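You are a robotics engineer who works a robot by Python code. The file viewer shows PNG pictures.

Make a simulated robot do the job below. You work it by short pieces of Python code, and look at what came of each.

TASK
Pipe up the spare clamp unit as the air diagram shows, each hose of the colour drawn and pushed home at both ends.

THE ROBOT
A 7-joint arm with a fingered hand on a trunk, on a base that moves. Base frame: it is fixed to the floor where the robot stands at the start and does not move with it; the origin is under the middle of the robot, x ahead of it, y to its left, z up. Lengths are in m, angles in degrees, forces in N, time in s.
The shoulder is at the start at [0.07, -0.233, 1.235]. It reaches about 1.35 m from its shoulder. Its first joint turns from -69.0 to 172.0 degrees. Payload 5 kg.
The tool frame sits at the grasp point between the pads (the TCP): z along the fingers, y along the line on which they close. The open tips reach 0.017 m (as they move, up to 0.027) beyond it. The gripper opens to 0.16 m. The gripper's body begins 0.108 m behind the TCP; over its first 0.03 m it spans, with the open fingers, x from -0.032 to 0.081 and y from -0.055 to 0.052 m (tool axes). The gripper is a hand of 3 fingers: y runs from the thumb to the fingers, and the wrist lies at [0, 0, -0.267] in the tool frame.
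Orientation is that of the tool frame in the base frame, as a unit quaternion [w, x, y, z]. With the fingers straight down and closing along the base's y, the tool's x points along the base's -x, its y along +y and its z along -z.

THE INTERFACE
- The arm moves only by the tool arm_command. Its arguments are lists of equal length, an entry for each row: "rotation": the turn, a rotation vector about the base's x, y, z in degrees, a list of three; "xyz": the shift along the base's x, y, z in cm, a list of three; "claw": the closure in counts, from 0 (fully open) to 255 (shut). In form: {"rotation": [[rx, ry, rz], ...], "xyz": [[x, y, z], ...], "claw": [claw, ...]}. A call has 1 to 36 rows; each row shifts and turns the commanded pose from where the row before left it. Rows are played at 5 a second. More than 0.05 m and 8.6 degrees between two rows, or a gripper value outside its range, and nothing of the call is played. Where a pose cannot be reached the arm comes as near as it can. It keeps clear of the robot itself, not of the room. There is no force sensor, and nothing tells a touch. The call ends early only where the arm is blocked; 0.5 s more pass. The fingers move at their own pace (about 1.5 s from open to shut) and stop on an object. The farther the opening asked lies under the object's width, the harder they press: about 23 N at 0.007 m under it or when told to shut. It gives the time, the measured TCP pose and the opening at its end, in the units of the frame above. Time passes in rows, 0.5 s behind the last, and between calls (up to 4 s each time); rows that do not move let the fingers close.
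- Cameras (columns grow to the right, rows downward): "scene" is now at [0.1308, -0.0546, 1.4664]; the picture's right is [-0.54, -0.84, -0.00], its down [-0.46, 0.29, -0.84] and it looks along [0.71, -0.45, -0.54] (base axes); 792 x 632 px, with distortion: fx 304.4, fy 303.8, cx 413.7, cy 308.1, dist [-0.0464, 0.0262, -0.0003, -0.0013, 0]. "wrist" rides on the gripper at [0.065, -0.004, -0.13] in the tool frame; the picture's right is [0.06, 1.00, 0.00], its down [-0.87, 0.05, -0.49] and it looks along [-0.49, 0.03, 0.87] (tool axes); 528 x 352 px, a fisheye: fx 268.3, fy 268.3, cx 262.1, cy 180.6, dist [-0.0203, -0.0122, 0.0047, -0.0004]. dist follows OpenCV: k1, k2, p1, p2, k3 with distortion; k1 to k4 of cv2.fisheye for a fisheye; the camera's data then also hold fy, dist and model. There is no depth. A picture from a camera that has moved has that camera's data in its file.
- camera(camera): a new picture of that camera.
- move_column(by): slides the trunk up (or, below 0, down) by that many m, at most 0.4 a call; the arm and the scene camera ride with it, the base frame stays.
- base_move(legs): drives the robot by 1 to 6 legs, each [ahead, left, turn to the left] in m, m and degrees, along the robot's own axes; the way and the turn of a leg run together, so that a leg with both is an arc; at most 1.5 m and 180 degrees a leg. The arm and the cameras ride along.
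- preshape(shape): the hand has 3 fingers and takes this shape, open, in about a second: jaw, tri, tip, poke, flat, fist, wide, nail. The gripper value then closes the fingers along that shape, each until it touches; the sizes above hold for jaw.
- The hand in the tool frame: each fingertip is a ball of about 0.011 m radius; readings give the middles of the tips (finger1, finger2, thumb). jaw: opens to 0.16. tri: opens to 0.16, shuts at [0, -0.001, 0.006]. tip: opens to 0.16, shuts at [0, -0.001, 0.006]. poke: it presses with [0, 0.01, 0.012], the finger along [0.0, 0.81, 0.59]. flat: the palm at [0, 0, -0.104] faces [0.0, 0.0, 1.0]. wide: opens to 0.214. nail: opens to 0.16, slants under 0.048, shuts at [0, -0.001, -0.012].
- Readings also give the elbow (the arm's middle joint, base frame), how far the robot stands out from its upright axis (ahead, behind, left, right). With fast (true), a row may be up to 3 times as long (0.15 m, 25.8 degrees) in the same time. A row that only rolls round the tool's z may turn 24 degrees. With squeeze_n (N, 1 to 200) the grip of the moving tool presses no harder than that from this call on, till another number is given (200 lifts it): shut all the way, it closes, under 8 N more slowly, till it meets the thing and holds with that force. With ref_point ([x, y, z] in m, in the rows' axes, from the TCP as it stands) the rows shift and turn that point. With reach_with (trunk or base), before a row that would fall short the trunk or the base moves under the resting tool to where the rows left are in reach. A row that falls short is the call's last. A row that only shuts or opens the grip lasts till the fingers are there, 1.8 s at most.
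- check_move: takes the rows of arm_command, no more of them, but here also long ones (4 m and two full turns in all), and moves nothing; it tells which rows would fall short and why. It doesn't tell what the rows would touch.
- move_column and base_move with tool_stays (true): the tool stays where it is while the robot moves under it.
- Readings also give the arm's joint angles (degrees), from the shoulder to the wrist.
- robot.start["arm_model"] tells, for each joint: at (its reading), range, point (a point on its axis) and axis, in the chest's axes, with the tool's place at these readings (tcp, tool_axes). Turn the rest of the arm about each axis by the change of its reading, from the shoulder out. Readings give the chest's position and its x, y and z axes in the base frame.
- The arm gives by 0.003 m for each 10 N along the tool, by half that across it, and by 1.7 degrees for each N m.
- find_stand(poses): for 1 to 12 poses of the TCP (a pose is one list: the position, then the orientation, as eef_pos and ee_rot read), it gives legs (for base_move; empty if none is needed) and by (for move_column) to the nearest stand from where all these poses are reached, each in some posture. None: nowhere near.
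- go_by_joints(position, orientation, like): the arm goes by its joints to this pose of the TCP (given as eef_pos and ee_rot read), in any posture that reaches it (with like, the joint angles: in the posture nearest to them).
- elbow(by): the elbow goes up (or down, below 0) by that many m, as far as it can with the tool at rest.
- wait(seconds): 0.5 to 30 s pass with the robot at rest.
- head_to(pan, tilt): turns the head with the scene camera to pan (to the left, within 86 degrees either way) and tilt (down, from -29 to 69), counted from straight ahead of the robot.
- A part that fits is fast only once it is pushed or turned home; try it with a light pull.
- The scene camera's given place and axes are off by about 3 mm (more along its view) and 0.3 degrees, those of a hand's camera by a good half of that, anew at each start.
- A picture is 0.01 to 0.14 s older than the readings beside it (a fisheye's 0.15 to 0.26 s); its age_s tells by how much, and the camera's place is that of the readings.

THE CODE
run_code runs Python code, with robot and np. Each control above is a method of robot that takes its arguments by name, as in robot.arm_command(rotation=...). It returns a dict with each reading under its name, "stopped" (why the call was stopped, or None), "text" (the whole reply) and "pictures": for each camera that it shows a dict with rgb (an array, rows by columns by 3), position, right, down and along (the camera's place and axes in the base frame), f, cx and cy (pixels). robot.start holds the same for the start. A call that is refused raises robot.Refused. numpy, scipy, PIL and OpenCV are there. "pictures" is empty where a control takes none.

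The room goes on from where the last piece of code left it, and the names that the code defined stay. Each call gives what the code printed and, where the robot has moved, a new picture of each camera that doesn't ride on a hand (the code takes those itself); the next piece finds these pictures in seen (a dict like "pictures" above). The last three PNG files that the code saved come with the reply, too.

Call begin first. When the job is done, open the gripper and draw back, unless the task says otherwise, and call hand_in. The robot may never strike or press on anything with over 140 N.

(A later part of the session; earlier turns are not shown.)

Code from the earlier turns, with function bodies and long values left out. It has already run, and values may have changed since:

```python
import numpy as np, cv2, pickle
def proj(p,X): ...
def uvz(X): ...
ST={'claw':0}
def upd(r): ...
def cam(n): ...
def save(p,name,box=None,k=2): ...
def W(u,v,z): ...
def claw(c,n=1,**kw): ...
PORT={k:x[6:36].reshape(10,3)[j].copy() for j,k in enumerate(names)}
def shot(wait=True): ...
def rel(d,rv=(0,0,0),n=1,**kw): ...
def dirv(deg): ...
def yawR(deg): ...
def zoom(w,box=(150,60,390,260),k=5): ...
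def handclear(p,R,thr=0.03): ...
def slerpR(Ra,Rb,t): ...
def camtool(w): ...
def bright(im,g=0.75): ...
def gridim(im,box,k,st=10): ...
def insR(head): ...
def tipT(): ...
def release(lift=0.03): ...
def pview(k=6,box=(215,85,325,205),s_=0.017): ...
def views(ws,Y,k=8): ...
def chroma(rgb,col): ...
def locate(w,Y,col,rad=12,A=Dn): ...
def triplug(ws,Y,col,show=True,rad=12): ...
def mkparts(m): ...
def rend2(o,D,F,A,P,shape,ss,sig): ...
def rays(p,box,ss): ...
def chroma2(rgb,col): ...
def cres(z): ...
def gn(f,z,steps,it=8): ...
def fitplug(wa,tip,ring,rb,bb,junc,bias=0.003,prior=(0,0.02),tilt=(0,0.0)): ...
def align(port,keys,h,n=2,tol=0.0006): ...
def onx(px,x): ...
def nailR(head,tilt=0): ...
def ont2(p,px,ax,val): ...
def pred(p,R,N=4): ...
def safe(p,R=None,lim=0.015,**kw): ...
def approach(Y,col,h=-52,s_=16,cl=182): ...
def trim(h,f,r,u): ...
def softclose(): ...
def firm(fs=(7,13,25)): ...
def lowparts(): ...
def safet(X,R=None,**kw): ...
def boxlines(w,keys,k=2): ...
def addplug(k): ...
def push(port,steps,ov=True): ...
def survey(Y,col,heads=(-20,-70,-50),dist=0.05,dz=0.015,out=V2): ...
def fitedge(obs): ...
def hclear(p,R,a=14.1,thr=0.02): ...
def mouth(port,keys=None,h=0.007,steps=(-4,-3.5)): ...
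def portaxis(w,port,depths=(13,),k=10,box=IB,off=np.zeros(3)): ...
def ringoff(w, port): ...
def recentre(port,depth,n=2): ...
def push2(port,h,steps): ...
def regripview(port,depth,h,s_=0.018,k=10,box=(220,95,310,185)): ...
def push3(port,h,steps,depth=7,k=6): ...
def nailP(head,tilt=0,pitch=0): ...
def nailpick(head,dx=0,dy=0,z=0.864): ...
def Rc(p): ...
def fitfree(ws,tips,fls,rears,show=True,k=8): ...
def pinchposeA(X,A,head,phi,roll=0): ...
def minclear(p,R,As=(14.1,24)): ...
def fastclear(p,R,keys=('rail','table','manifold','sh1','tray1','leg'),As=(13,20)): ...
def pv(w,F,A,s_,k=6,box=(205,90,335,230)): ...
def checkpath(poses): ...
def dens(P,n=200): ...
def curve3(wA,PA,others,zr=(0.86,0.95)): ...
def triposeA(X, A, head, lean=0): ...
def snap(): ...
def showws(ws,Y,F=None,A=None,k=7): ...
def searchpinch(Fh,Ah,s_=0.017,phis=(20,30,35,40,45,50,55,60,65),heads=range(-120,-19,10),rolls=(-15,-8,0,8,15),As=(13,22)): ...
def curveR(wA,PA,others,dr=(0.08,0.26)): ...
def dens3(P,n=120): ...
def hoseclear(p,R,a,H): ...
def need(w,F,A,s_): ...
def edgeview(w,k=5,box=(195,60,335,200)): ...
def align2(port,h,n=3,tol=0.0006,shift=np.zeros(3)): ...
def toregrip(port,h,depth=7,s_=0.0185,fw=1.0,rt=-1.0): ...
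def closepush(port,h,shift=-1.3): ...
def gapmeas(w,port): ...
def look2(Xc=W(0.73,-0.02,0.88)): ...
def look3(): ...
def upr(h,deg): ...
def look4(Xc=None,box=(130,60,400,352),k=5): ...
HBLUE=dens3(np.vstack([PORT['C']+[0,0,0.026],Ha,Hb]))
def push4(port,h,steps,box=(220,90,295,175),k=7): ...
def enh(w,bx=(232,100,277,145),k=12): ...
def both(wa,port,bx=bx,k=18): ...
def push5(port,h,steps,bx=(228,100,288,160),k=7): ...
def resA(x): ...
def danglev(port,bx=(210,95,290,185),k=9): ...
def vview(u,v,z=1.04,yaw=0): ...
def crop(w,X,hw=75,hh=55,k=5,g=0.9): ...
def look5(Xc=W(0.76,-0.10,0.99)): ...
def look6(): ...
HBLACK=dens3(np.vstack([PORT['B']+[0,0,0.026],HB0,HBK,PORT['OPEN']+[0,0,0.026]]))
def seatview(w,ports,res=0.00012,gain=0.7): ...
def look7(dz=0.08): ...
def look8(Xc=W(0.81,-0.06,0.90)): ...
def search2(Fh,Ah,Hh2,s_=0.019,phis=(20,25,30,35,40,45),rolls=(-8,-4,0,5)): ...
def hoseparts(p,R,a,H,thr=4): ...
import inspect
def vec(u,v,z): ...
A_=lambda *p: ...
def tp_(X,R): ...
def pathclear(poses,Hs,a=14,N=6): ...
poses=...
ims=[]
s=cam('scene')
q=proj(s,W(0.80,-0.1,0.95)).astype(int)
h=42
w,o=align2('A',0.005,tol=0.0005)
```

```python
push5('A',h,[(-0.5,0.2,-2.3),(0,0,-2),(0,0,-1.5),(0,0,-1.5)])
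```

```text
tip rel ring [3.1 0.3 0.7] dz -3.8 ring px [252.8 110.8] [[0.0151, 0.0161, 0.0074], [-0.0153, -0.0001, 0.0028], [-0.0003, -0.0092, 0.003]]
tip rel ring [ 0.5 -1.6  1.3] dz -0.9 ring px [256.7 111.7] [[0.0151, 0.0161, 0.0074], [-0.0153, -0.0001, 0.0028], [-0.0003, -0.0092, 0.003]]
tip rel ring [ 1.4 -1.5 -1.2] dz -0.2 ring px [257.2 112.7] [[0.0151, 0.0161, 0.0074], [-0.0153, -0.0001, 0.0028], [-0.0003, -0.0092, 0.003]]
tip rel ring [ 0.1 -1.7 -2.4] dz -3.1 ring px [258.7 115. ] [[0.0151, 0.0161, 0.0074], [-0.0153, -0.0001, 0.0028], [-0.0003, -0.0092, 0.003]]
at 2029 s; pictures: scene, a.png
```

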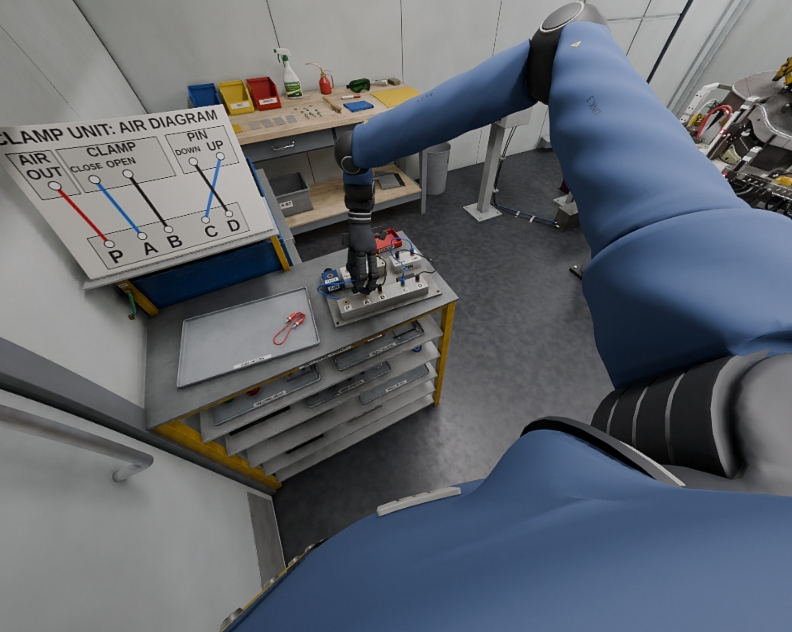

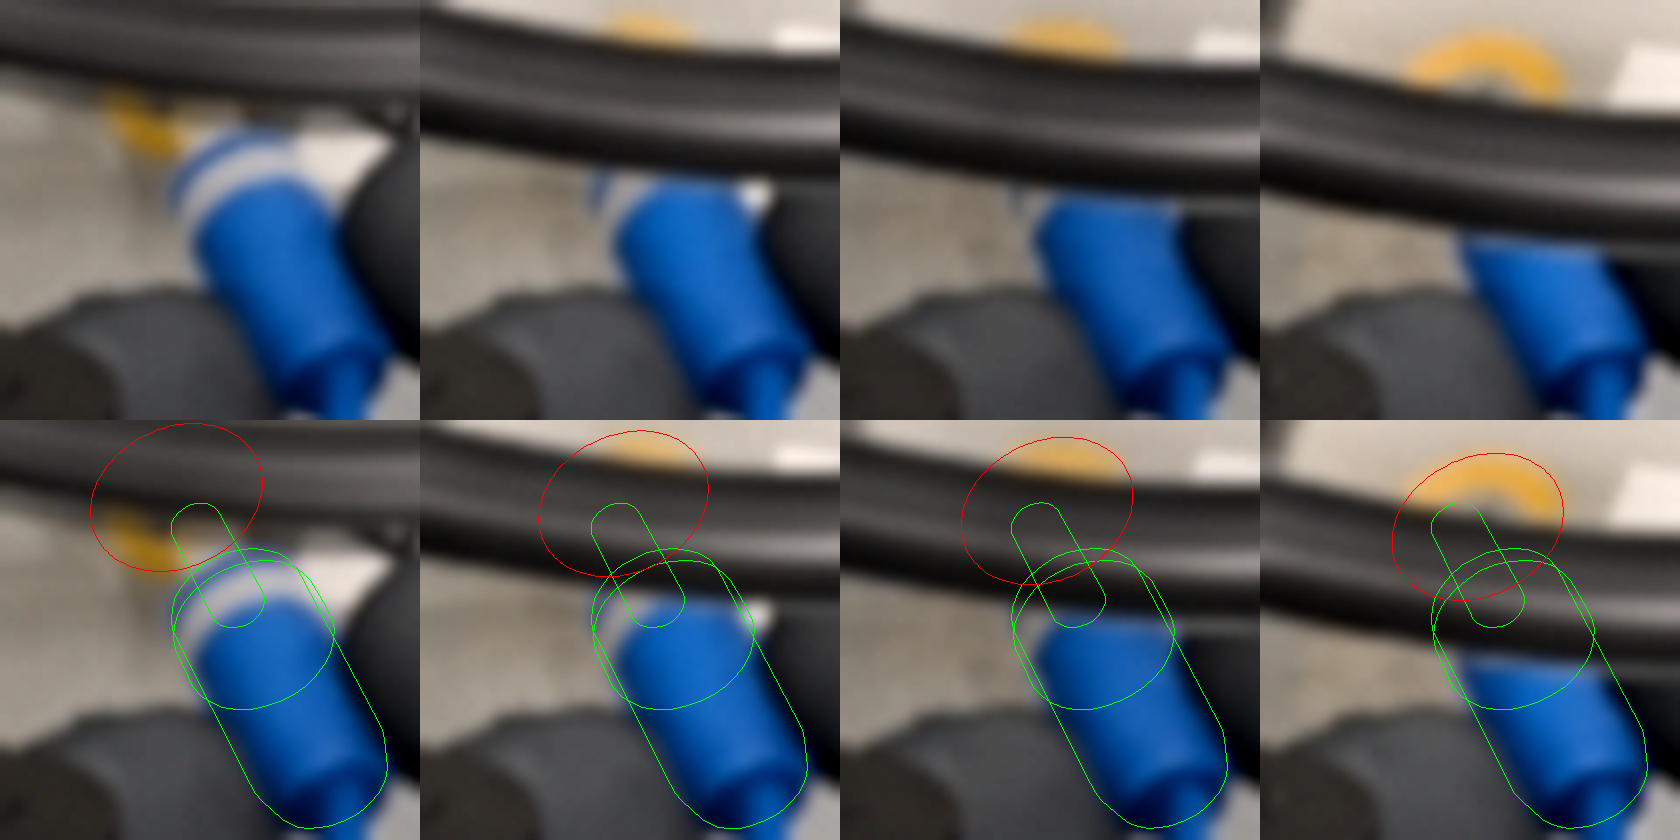

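```python
w=shot(); tp,tR=camtool(w); d=tp+tR@tipT()-PORT['A']; print(np.round([d@dirv(h)*1e3,d@dirv(h+90)*1e3,d[2]*1e3],1))
push5('A',h,[(0,0.7,-1.2),(0,0,-1.5),(0,0,-1.5)])
```

```text
[-0.7 -0.5 -2.4]
tip rel ring [ 1.2 -1.2 -3.7] dz -1.3 ring px [258.  115.4] [[0.0151, 0.0161, 0.0074], [-0.0153, -0.0001, 0.0028], [-0.0003, -0.0092, 0.003]]
tip rel ring [ 1.1 -1.1 -4.8] dz -1.1 ring px [258.4 116.6] [[0.0151, 0.0161, 0.0074], [-0.0153, -0.0001, 0.0028], [-0.0003, -0.0092, 0.003]]
tip rel ring [ 0.4 -0.6 -7. ] dz -2.4 ring px [259.2 119.5] [[0.0151, 0.0161, 0.0074], [-0.0153, -0.0001, 0.0028], [-0.0003, -0.0092, 0.003]]
at 2035 s; pictures: scene, a.png
```

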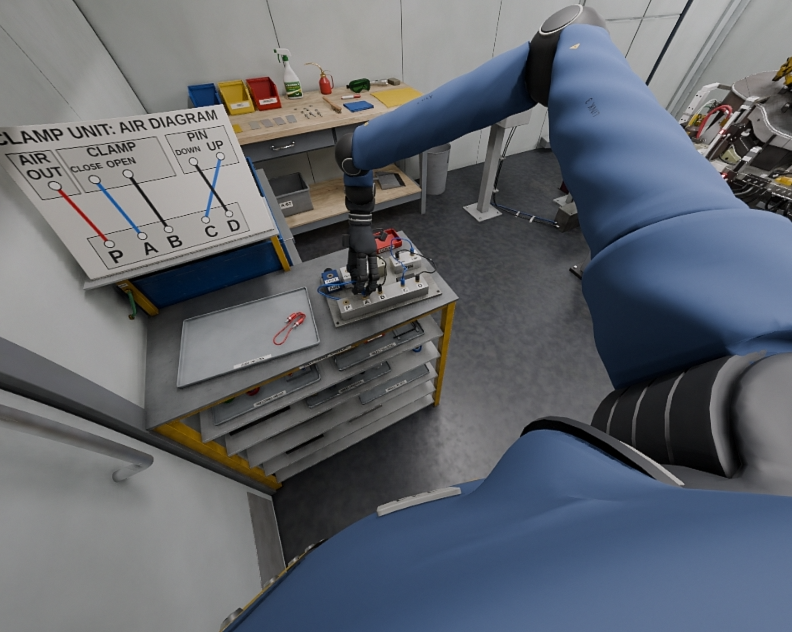

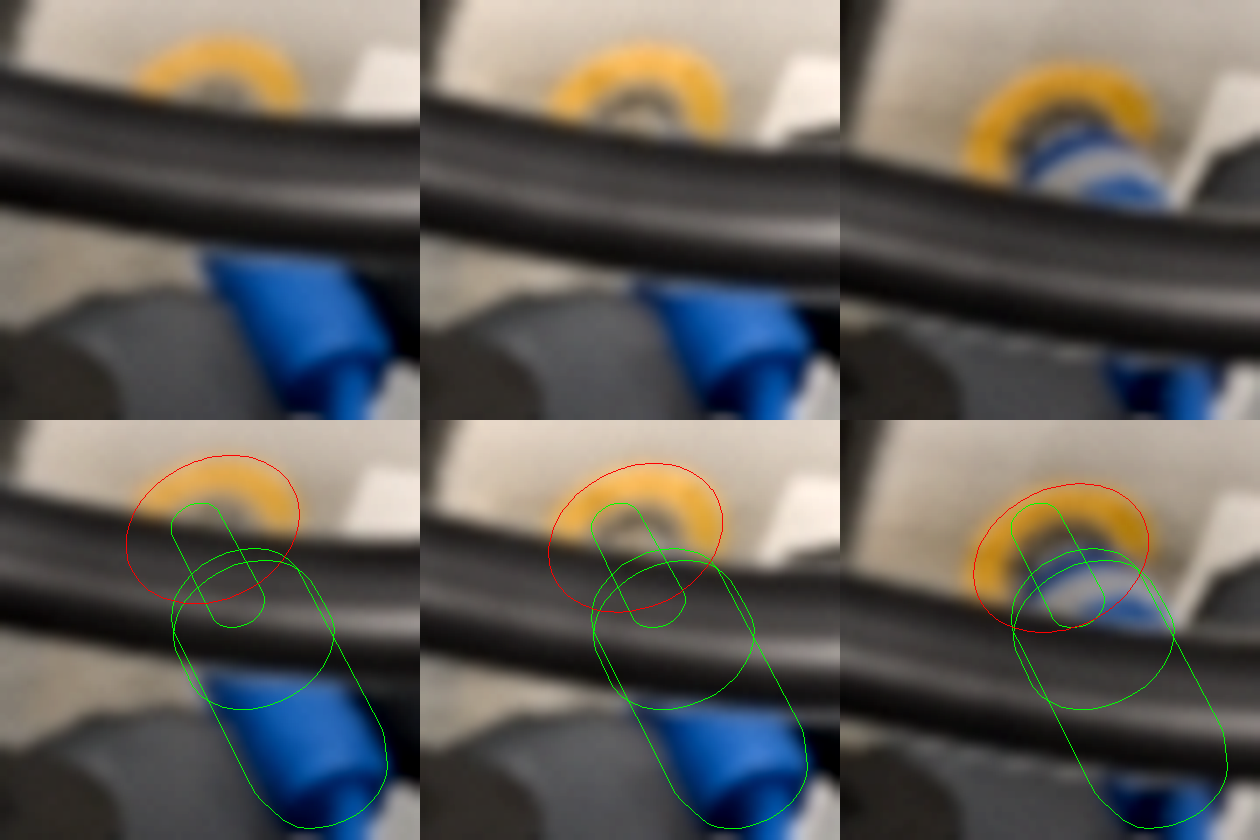

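```python
claw(255,n=2,squeeze_n=30)
push5('A',h,[(0,0,-2.5),(0,0,-2.5),(0,0,-2.5)])
```

```text
claw 255 w 0.0002 [[0.0151, 0.0161, 0.0074], [-0.0153, -0.0001, 0.0028], [-0.0003, -0.0092, 0.003]]
tip rel ring [ 0.  -0.8 -6.8] dz 0.5 ring px [259.6 119.6] [[0.0151, 0.0161, 0.0074], [-0.0153, -0.0001, 0.0028], [-0.0003, -0.0092, 0.003]]
tip rel ring [ 0.3 -1.2 -9. ] dz -1.3 ring px [261.1 121.1] [[0.0151, 0.0161, 0.0074], [-0.0153, -0.0001, 0.0028], [-0.0003, -0.0092, 0.003]]
tip rel ring [  0.4  -0.4 -10. ] dz -1.8 ring px [260.4 122.5] [[0.0151, 0.0161, 0.0074], [-0.0153, -0.0001, 0.0028], [0.0002, -0.0078, 0.0027]]
at 2040 s; pictures: scene, a.png
```

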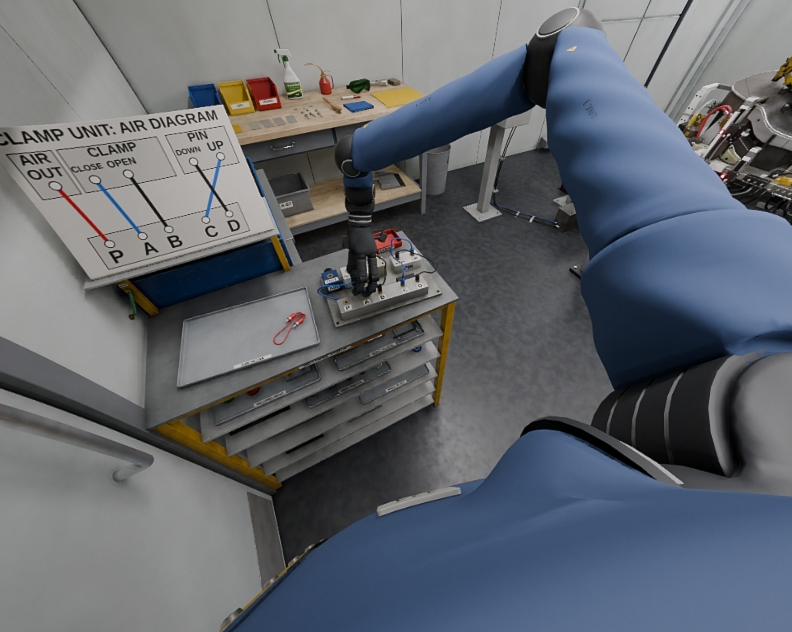

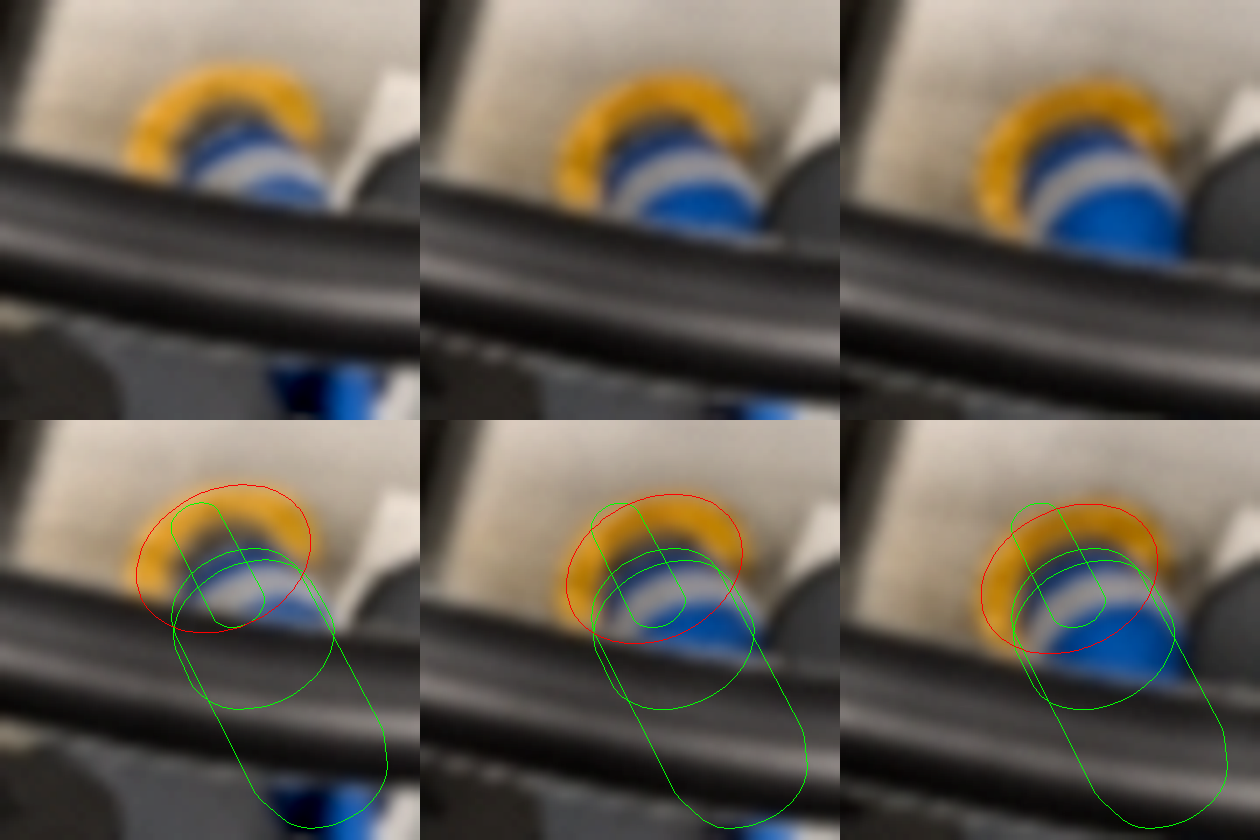

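```python
push5('A',h,[(0,0,-2),(0,0,-1.5),(0,0,-1.5)])
```

```text
tip rel ring [  1.8  -0.8 -14.8] dz -4.3 ring px [262.3 125.1] [[0.0151, 0.0161, 0.0074], [-0.0153, -0.0001, 0.0028], [0.0002, -0.0078, 0.0027]]
tip rel ring [  1.2  -0.7 -14.9] dz -0.4 ring px [262.8 125.8] [[0.0151, 0.0161, 0.0074], [-0.0148, -0.0001, 0.0029], [0.0002, -0.0078, 0.0027]]
tip rel ring [  1.4  -0.6 -15.2] dz -0.1 ring px [262.5 126. ] [[0.0151, 0.0161, 0.0074], [-0.0148, -0.0001, 0.0029], [0.0002, -0.0078, 0.0027]]
at 2045 s; pictures: scene, a.png
```

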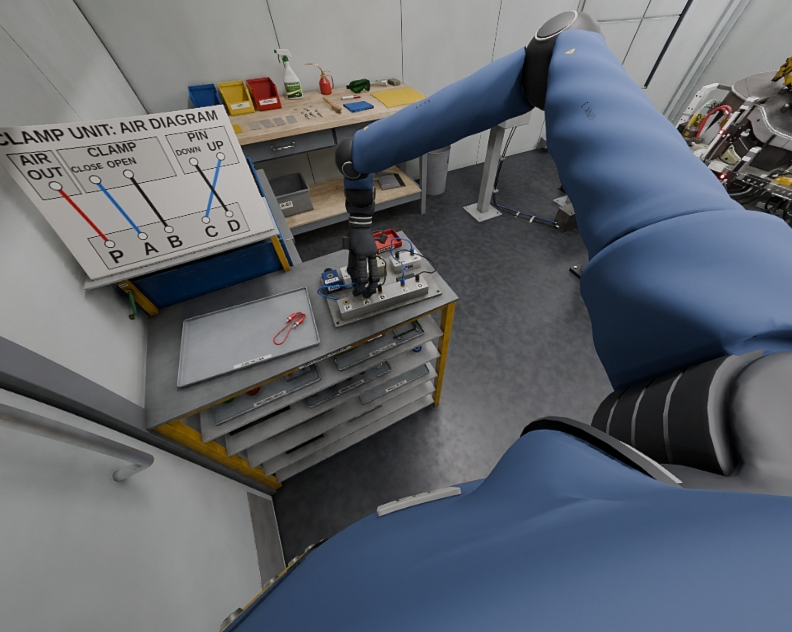

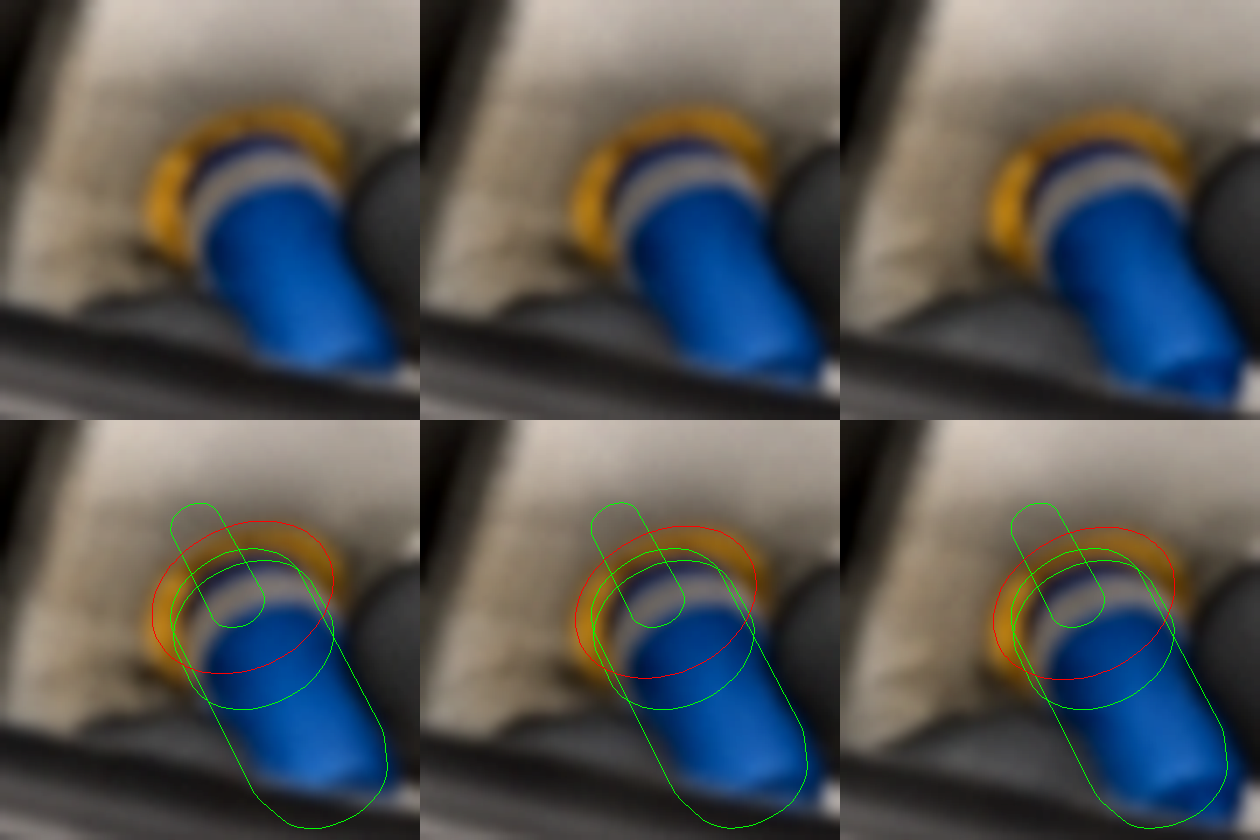

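```python
push5('A',h,[(0,0,-1.0),(0,0,5.5),(0,0,3),(0,0,-6.5)])
```

```text
tip rel ring [  1.2  -0.6 -15.4] dz -0.5 ring px [262.8 126.6] [[0.0151, 0.0161, 0.0074], [-0.0148, -0.0001, 0.0029], [0.0002, -0.0078, 0.0027]]
tip rel ring [  0.6  -0.7 -13.6] dz 0.9 ring px [262.4 125.4] [[0.0151, 0.0161, 0.0074], [-0.0158, 0.0, 0.0029], [0.0002, -0.0078, 0.0027]]
tip rel ring [  1.3  -0.5 -13.6] dz 0.5 ring px [261.7 124.8] [[0.0151, 0.0161, 0.0074], [-0.0158, 0.0, 0.0029], [-0.0006, -0.0092, 0.0029]]
tip rel ring [  1.1  -1.2 -15.2] dz -2.0 ring px [263.6 125.9] [[0.0151, 0.0161, 0.0074], [-0.0147, 0.001, 0.0027], [0.0001, -0.0085, 0.0031]]
at 2051 s; pictures: scene, a.png
```

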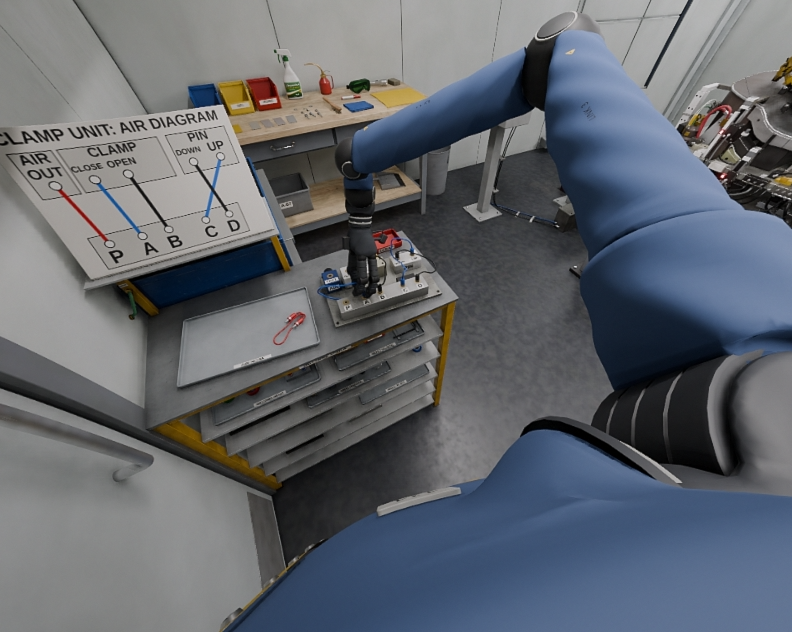

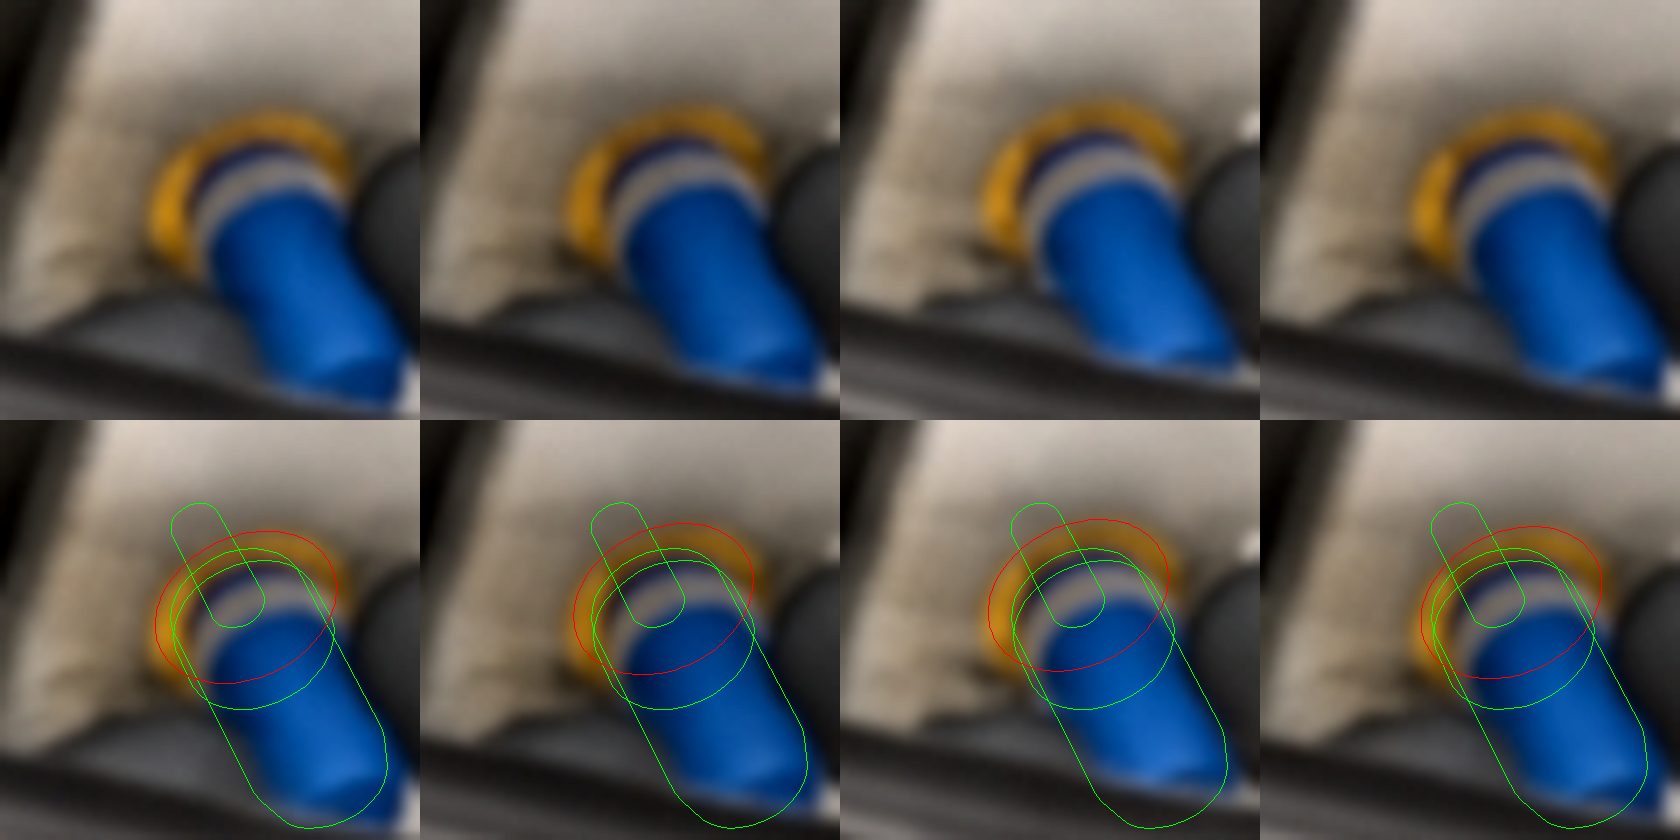

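```python
w=shot(); save(gridim(bright(zoom(w,(120,100,360,340),4),0.8),(120,100,360,340),4),'b.png',k=1)
s=cam('scene'); q=proj(s,W(0.80,-0.1,0.95)).astype(int); bx=(q[0]-50,q[1]-45,q[0]+50,q[1]+45); save(gridim(bright(zoom(s,bx,9),0.8),bx,9),'a.png',k=1)
p0=ST['p'].copy(); R0=ST['R'].copy()
for ang in (222,250,270,290):
    for dd,dz in ((0.02,0.015),(0.03,0.025),(0.038,0.035),(0.038,0.05)):
        p_=p0+dirv(ang)*dd+[0,0,dz]; print(ang,dd,dz,hoseclear(p_,R0,30,HBLACK),{k_:v[0] for k_,v in handclear(p_,R0,0.012).items()})
```

```text
222 0.02 0.015 (np.float64(1.1), 'f1dj') {'plB': 0.008}
222 0.03 0.025 (np.float64(5.3), 'f1dj') {'plB': 0.01}
222 0.038 0.035 (np.float64(-0.3), 'f1dj') {}
222 0.038 0.05 (np.float64(5.1), 'f1dj') {}
250 0.02 0.015 (np.float64(7.7), 'f1dj') {}
250 0.03 0.025 (np.float64(14.5), 'f1dj') {}
250 0.038 0.035 (np.float64(14.9), 'f1mj') {}
250 0.038 0.05 (np.float64(19.9), 'f1dj') {}
270 0.02 0.015 (np.float64(14.0), 'f1dj') {}
270 0.03 0.025 (np.float64(20.7), 'f1dj') {}
270 0.038 0.035 (np.float64(25.3), 'f1mj') {}
270 0.038 0.05 (np.float64(31.8), 'f1mj') {}
290 0.02 0.015 (np.float64(20.5), 'f1dj') {}
290 0.03 0.025 (np.float64(28.1), 'f1dj') {}
290 0.038 0.035 (np.float64(37.4), 'f1prox') {}
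290 0.038 0.05 (np.float64(43.1), 'f1mj') {}
at 2052 s; pictures: scene, b.png, a.png
```

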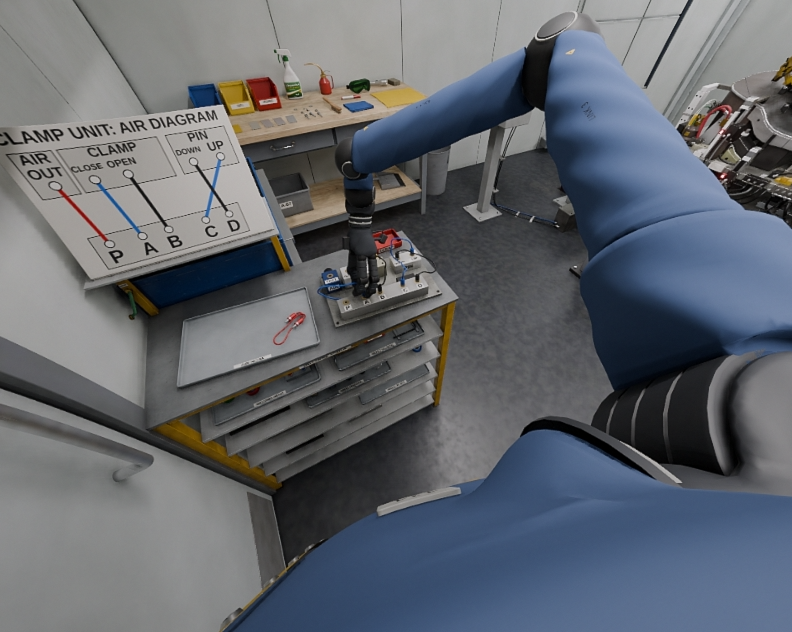

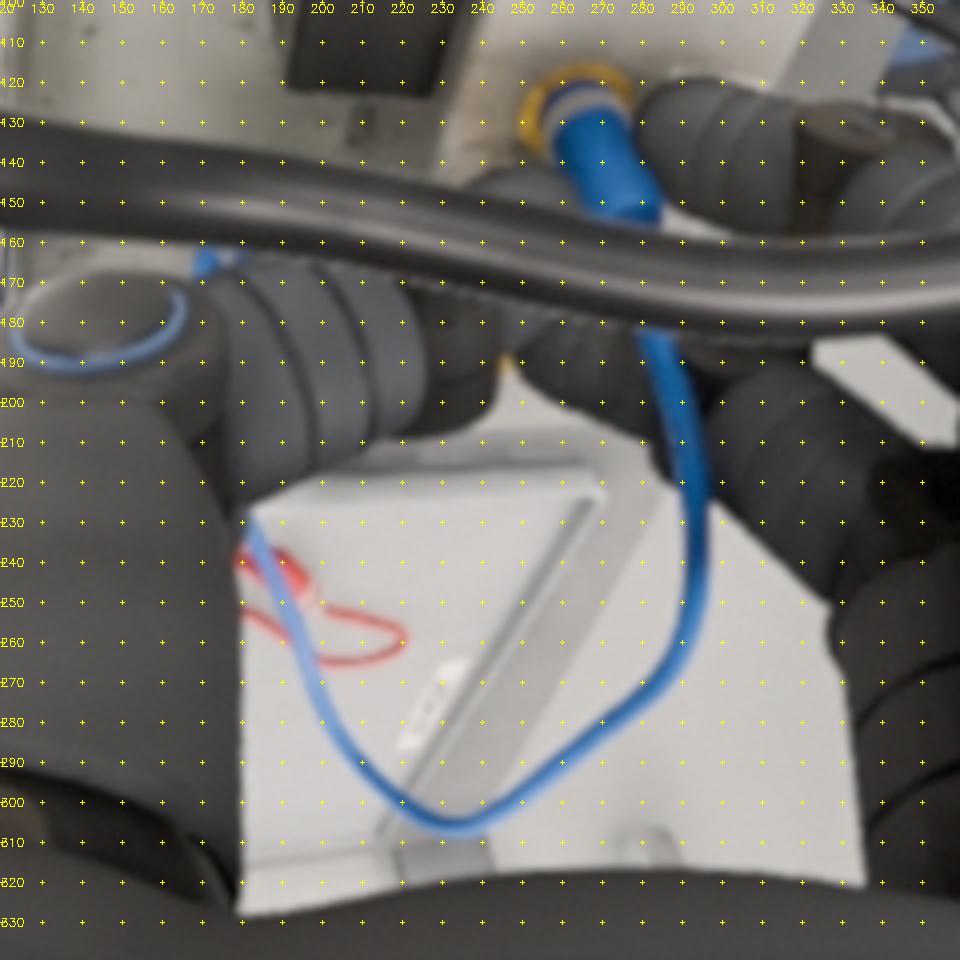

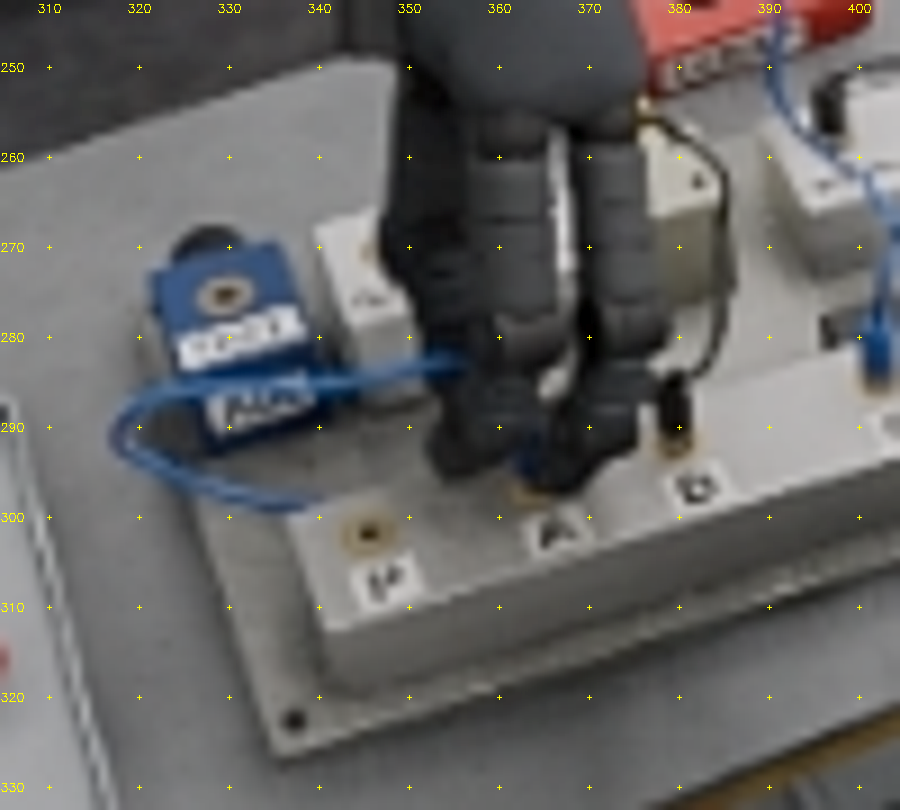

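```python
rel([0,0,0.0035],n=2); claw(255,squeeze_n=5)
upd(robot.arm_command(rotation=[[0,0,0]]*6,xyz=[[0,0,0.0],[0,0,0.1],[0,0,0.2],[0,0,0.3],[0,0,0.3],[0,0,0.3]],claw=[236,230,224,214,204,196])); ST['claw']=196
w1=shot()
rel([0,0,0.025],n=5); w2=shot()
save(np.hstack([bright(w_['rgb'],0.8) for w_ in (w1,w2)]),'a.png',k=1.6)
s=cam('scene'); save(gridim(bright(zoom(s,bx,9),0.8),bx,9),'b.png',k=1)
```

```text
claw 255 w 0.0002 [[0.0157, 0.0159, 0.0077], [-0.0148, 0.0025, 0.0032], [0.0001, -0.0085, 0.0035]]
at 2058 s; pictures: scene, a.png, b.png
```

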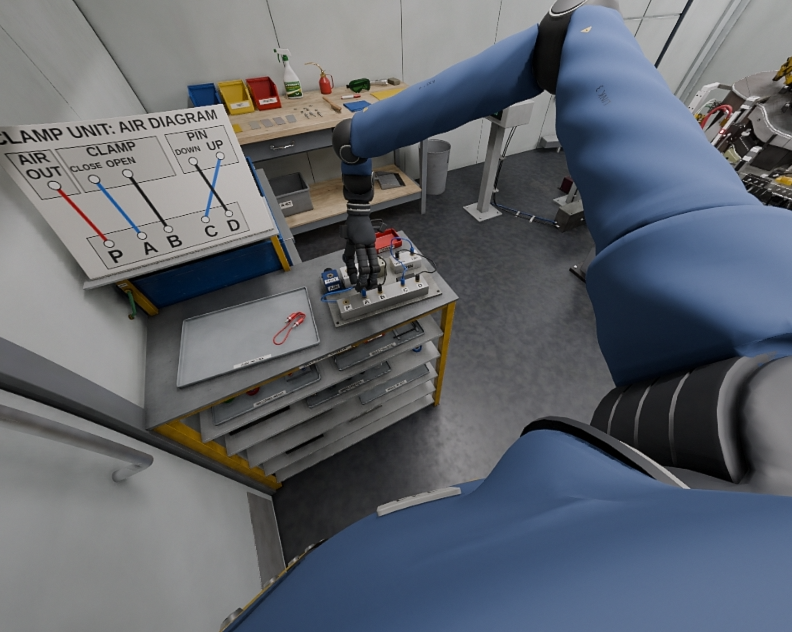

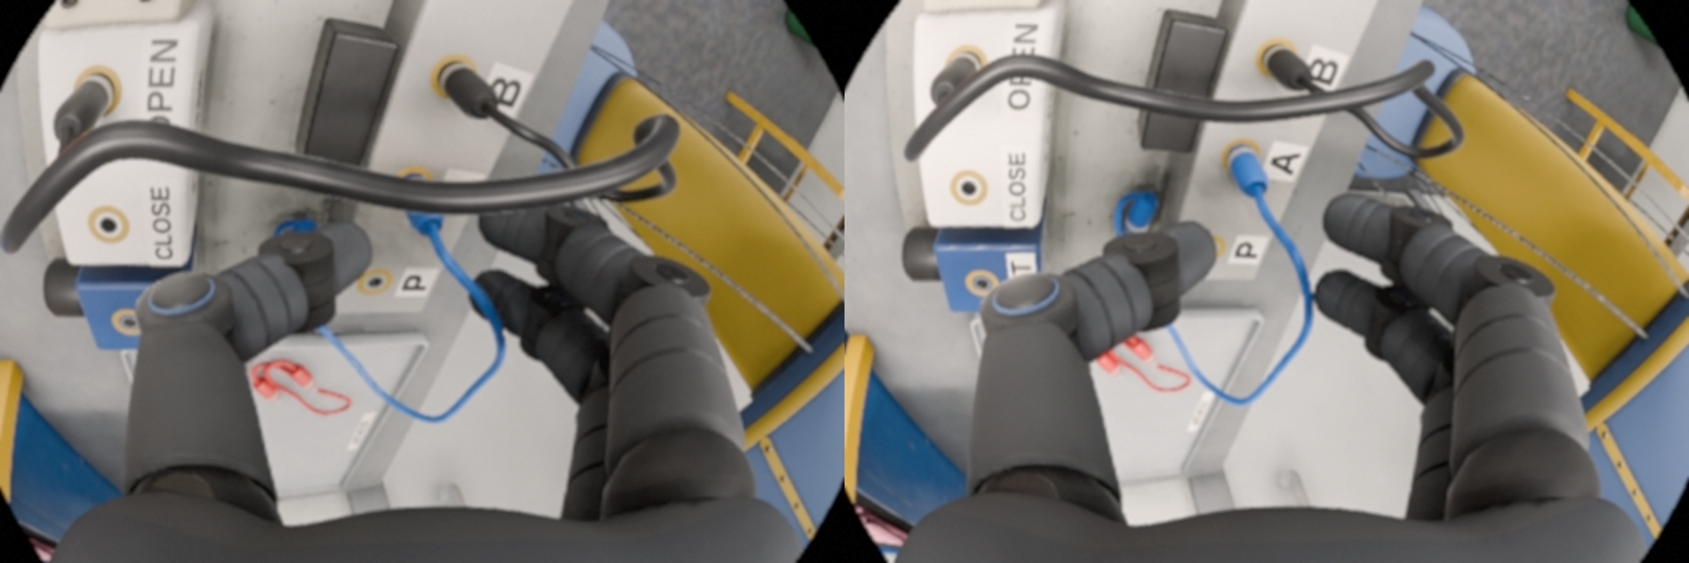

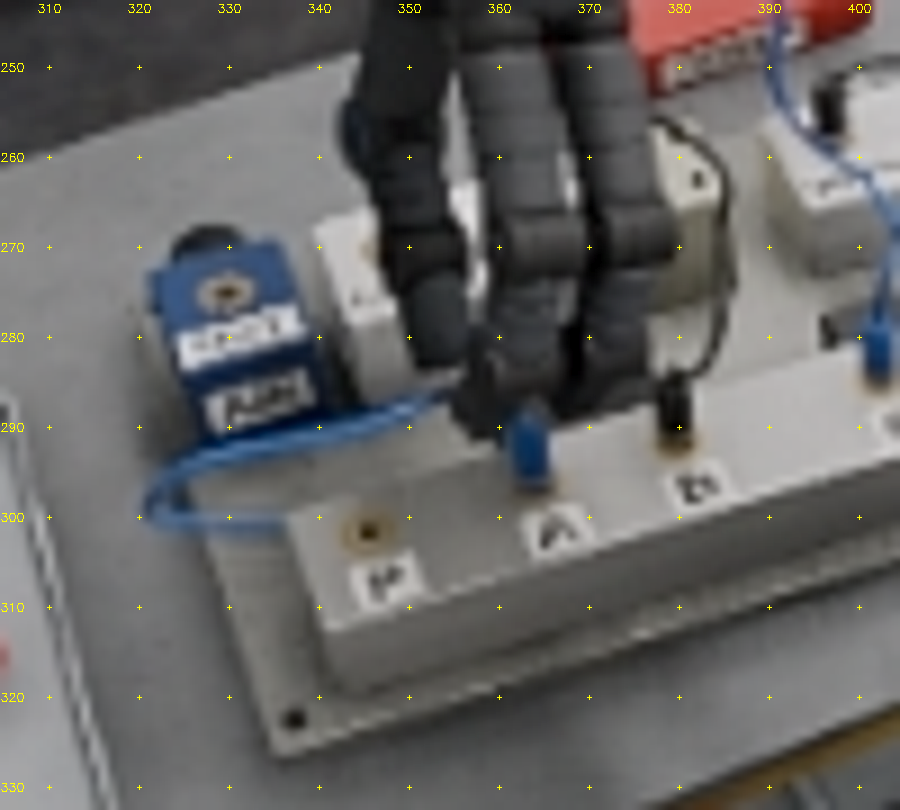

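```python
addplug('A')
rel([0,0,0.05],n=5); w3=shot()
print(uvz(ST['p']))
for yw in (4.4,-5,30): print(yw,uvz(yawR(yw)[:,0]),uvz(yawR(yw)[:,1]))
save(bright(w3['rgb'],0.9),'a.png',k=2)
```

```text
[ 0.7895 -0.1015  1.0203]
4.4 [-0.9228 -0.2209 -0.3156] [-0.3231  0.8899  0.322 ]
-5 [-0.9465 -0.0672 -0.3156] [-0.1734  0.9307  0.322 ]
30 [-0.7368 -0.598  -0.3156] [-0.6759  0.6629  0.322 ]
at 2060 s; pictures: scene, a.png
```

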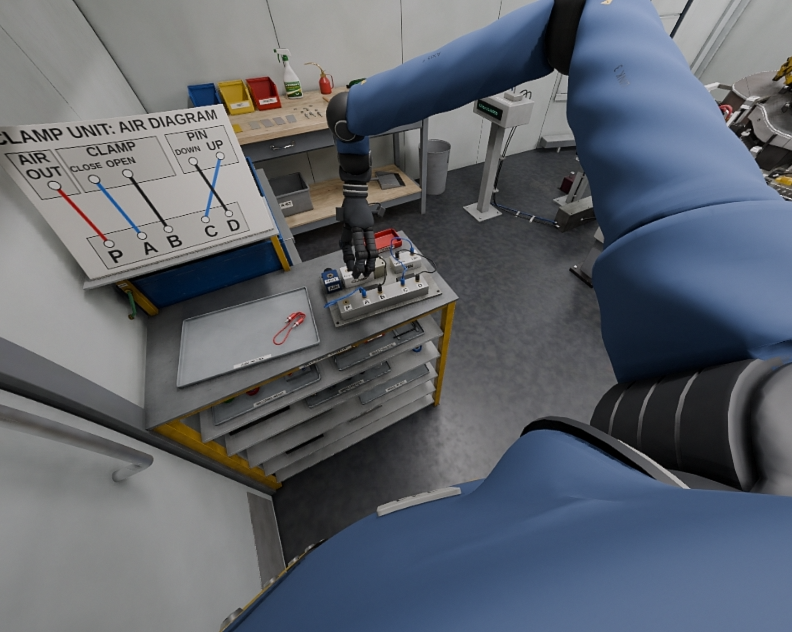

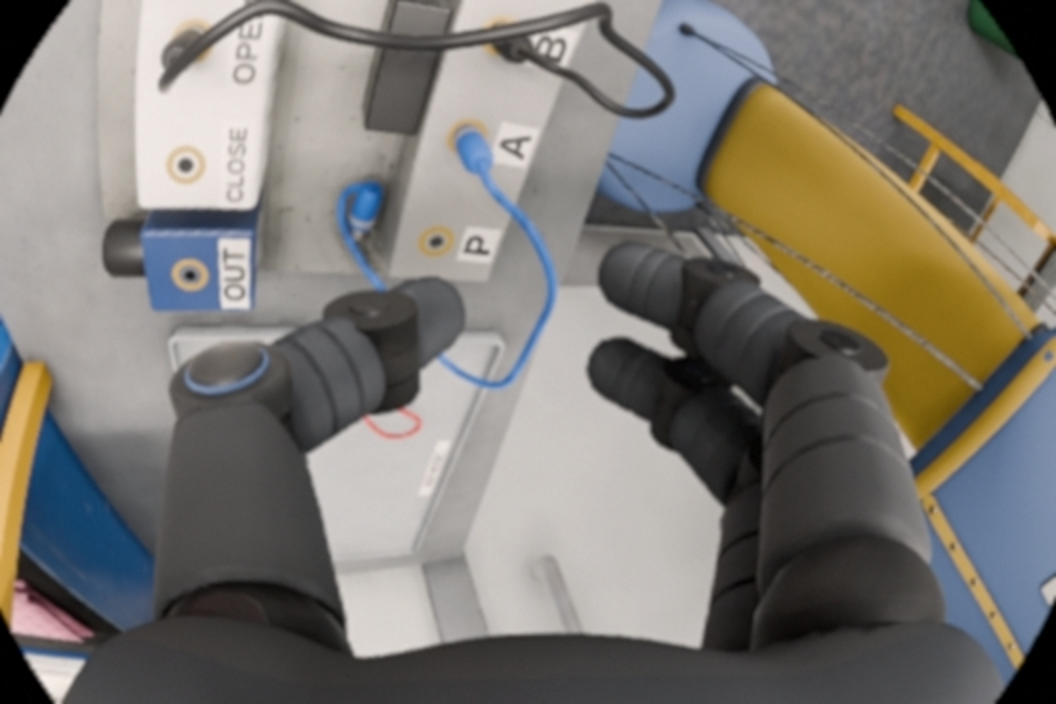

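```python
R0=np.stack([dirv(90),dirv(0),np.array([0,0,-1.])],1); print(np.linalg.det(R0), uvz(yawR(4.4)[:,0]))
import types
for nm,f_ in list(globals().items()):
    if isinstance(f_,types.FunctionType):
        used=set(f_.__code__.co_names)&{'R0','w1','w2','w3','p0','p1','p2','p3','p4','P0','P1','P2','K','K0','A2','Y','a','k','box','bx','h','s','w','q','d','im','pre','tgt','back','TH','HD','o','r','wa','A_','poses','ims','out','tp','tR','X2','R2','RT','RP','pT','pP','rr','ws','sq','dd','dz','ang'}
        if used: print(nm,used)
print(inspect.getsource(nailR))
```

```text
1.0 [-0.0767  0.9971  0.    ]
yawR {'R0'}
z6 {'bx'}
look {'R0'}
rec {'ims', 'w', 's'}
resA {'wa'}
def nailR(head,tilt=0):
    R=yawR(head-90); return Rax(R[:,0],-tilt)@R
at 2060 s; pictures: none, as the robot has not moved
```

```python
claw(130)
pa,pb=W(0.84,-0.10,1.06),W(0.87,-0.15,1.05)
print(checkpath([(pa,yawR(-45)),(pa,yawR(0)),(pb,yawR(-20))]),pred(pa,yawR(-45)),pathclear([(pa,yawR(-45)),(pa,yawR(0)),(pb,yawR(-20))],[HBLACK],a=45))
```

```text
claw 130 w 0.0778 [[0.0149, 0.0481, 0.0071], [-0.0142, 0.0501, 0.0067], [-0.0004, -0.0512, 0.0048]]
every row is in reach ({}, array([ 107.,   30., -107.,  107.,  -78.,   12.,  122.])) [(np.float64(36.1), 'tdj'), (np.float64(83.4), 'tnail'), (np.float64(85.0), 'tnail')]
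at 2061 s; pictures: scene
```

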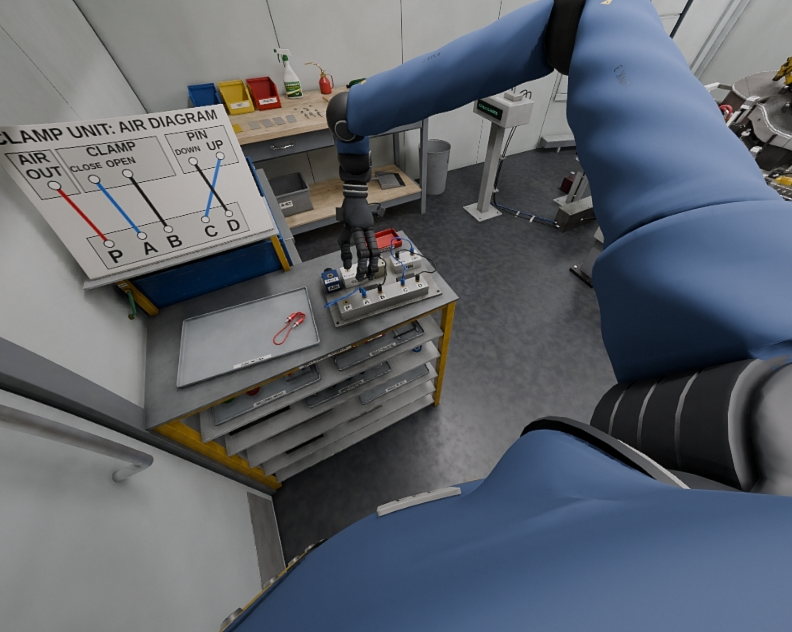

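```python
vs=[]
for X,yw in ((W(0.87,-0.125,1.04),80),(W(0.86,-0.10,1.04),40),(W(0.86,-0.13,1.04),0)):
    print(checkpath([(X,yawR(yw))]),pathclear([(X,yawR(yw))],[HBLACK],a=45))
    safe(X,yawR(yw),step=0.02); vs.append(shot())
box=(150,20,380,260)
save(np.hstack([gridim(bright(zoom(w_,box,2.5),0.9),box,2.5) for w_ in vs]),'a.png',k=1)
```

```text
every row is in reach [(np.float64(59.2), 'f1tip')]
at [ 0.7652 -0.434   1.0399] err mm [ 1.5  1.2 -0.1] deg 0.6 w 0.0779 J [112.0, 23.3, -117.5, 103.0, -67.5, 15.7, -1.2]
every row is in reach [(np.float64(90.7), 'tdj')]
at [ 0.7626 -0.4079  1.038 ] err mm [-0.9  0.3 -2. ] deg 0.4 w 0.0779 J [109.7, 26.1, -113.3, 106.7, -71.7, 12.5, 40.2]
every row is in reach [(np.float64(83.1), 'tdj')]
at [ 0.7518 -0.4364  1.0397] err mm [-0.7 -0.3 -0.3] deg 0.2 w 0.0779 J [109.5, 25.1, -113.7, 102.4, -71.8, 13.8, 77.2]
Traceback (most recent call last):
  File "code416", line 6, in <module>
    save(np.hstack([gridim(bright(zoom(w_,box,2.5),0.9),box,2.5) for w_ in vs]),'a.png',k=1)
                                  ~~~~^^^^^^^^^^^^
  File "code21", line 26, in zoom
    return np.array(Image.fromarray(w['rgb'][box[1]:box[3],box[0]:box[2]]).resize(((box[2]-box[0])*k,(box[3]-box[1])*k),Image.BICUBIC))
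                    ~~~~~~~~~~~~~~~~~~~~~~~~~~~~~~~~~~~~~~~~~~~~~~~~~~~~~~~~~~~~~^^^^^^^^^^^^^^^^^^^^^^^^^^^^^^^^^^^^^^^^^^^^^^^^^^^^^
TypeError: 'float' object cannot be interpreted as an integer
at 2069 s; pictures: scene
```

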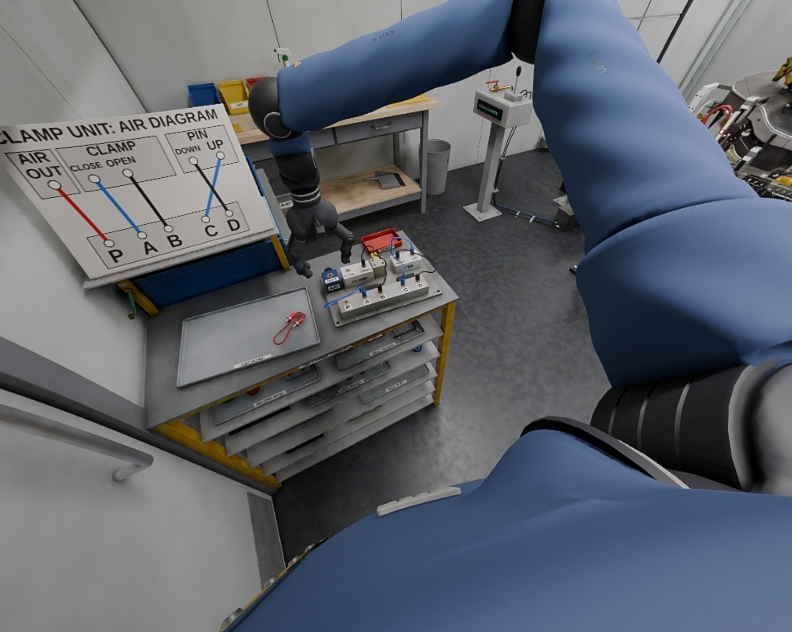

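```python
bxs=[]; ims=[]
for w_ in vs:
    q=proj(w_,W(0.85,-0.105,0.915)).astype(int); b_=(q[0]-72,max(0,q[1]-70),q[0]+72,max(0,q[1]-70)+140); ims.append(gridim(bright(zoom(w_,b_,4),0.95),b_,4))
save(np.hstack(ims),'a.png',k=1)
```

```text
at 2069 s; pictures: a.png
```

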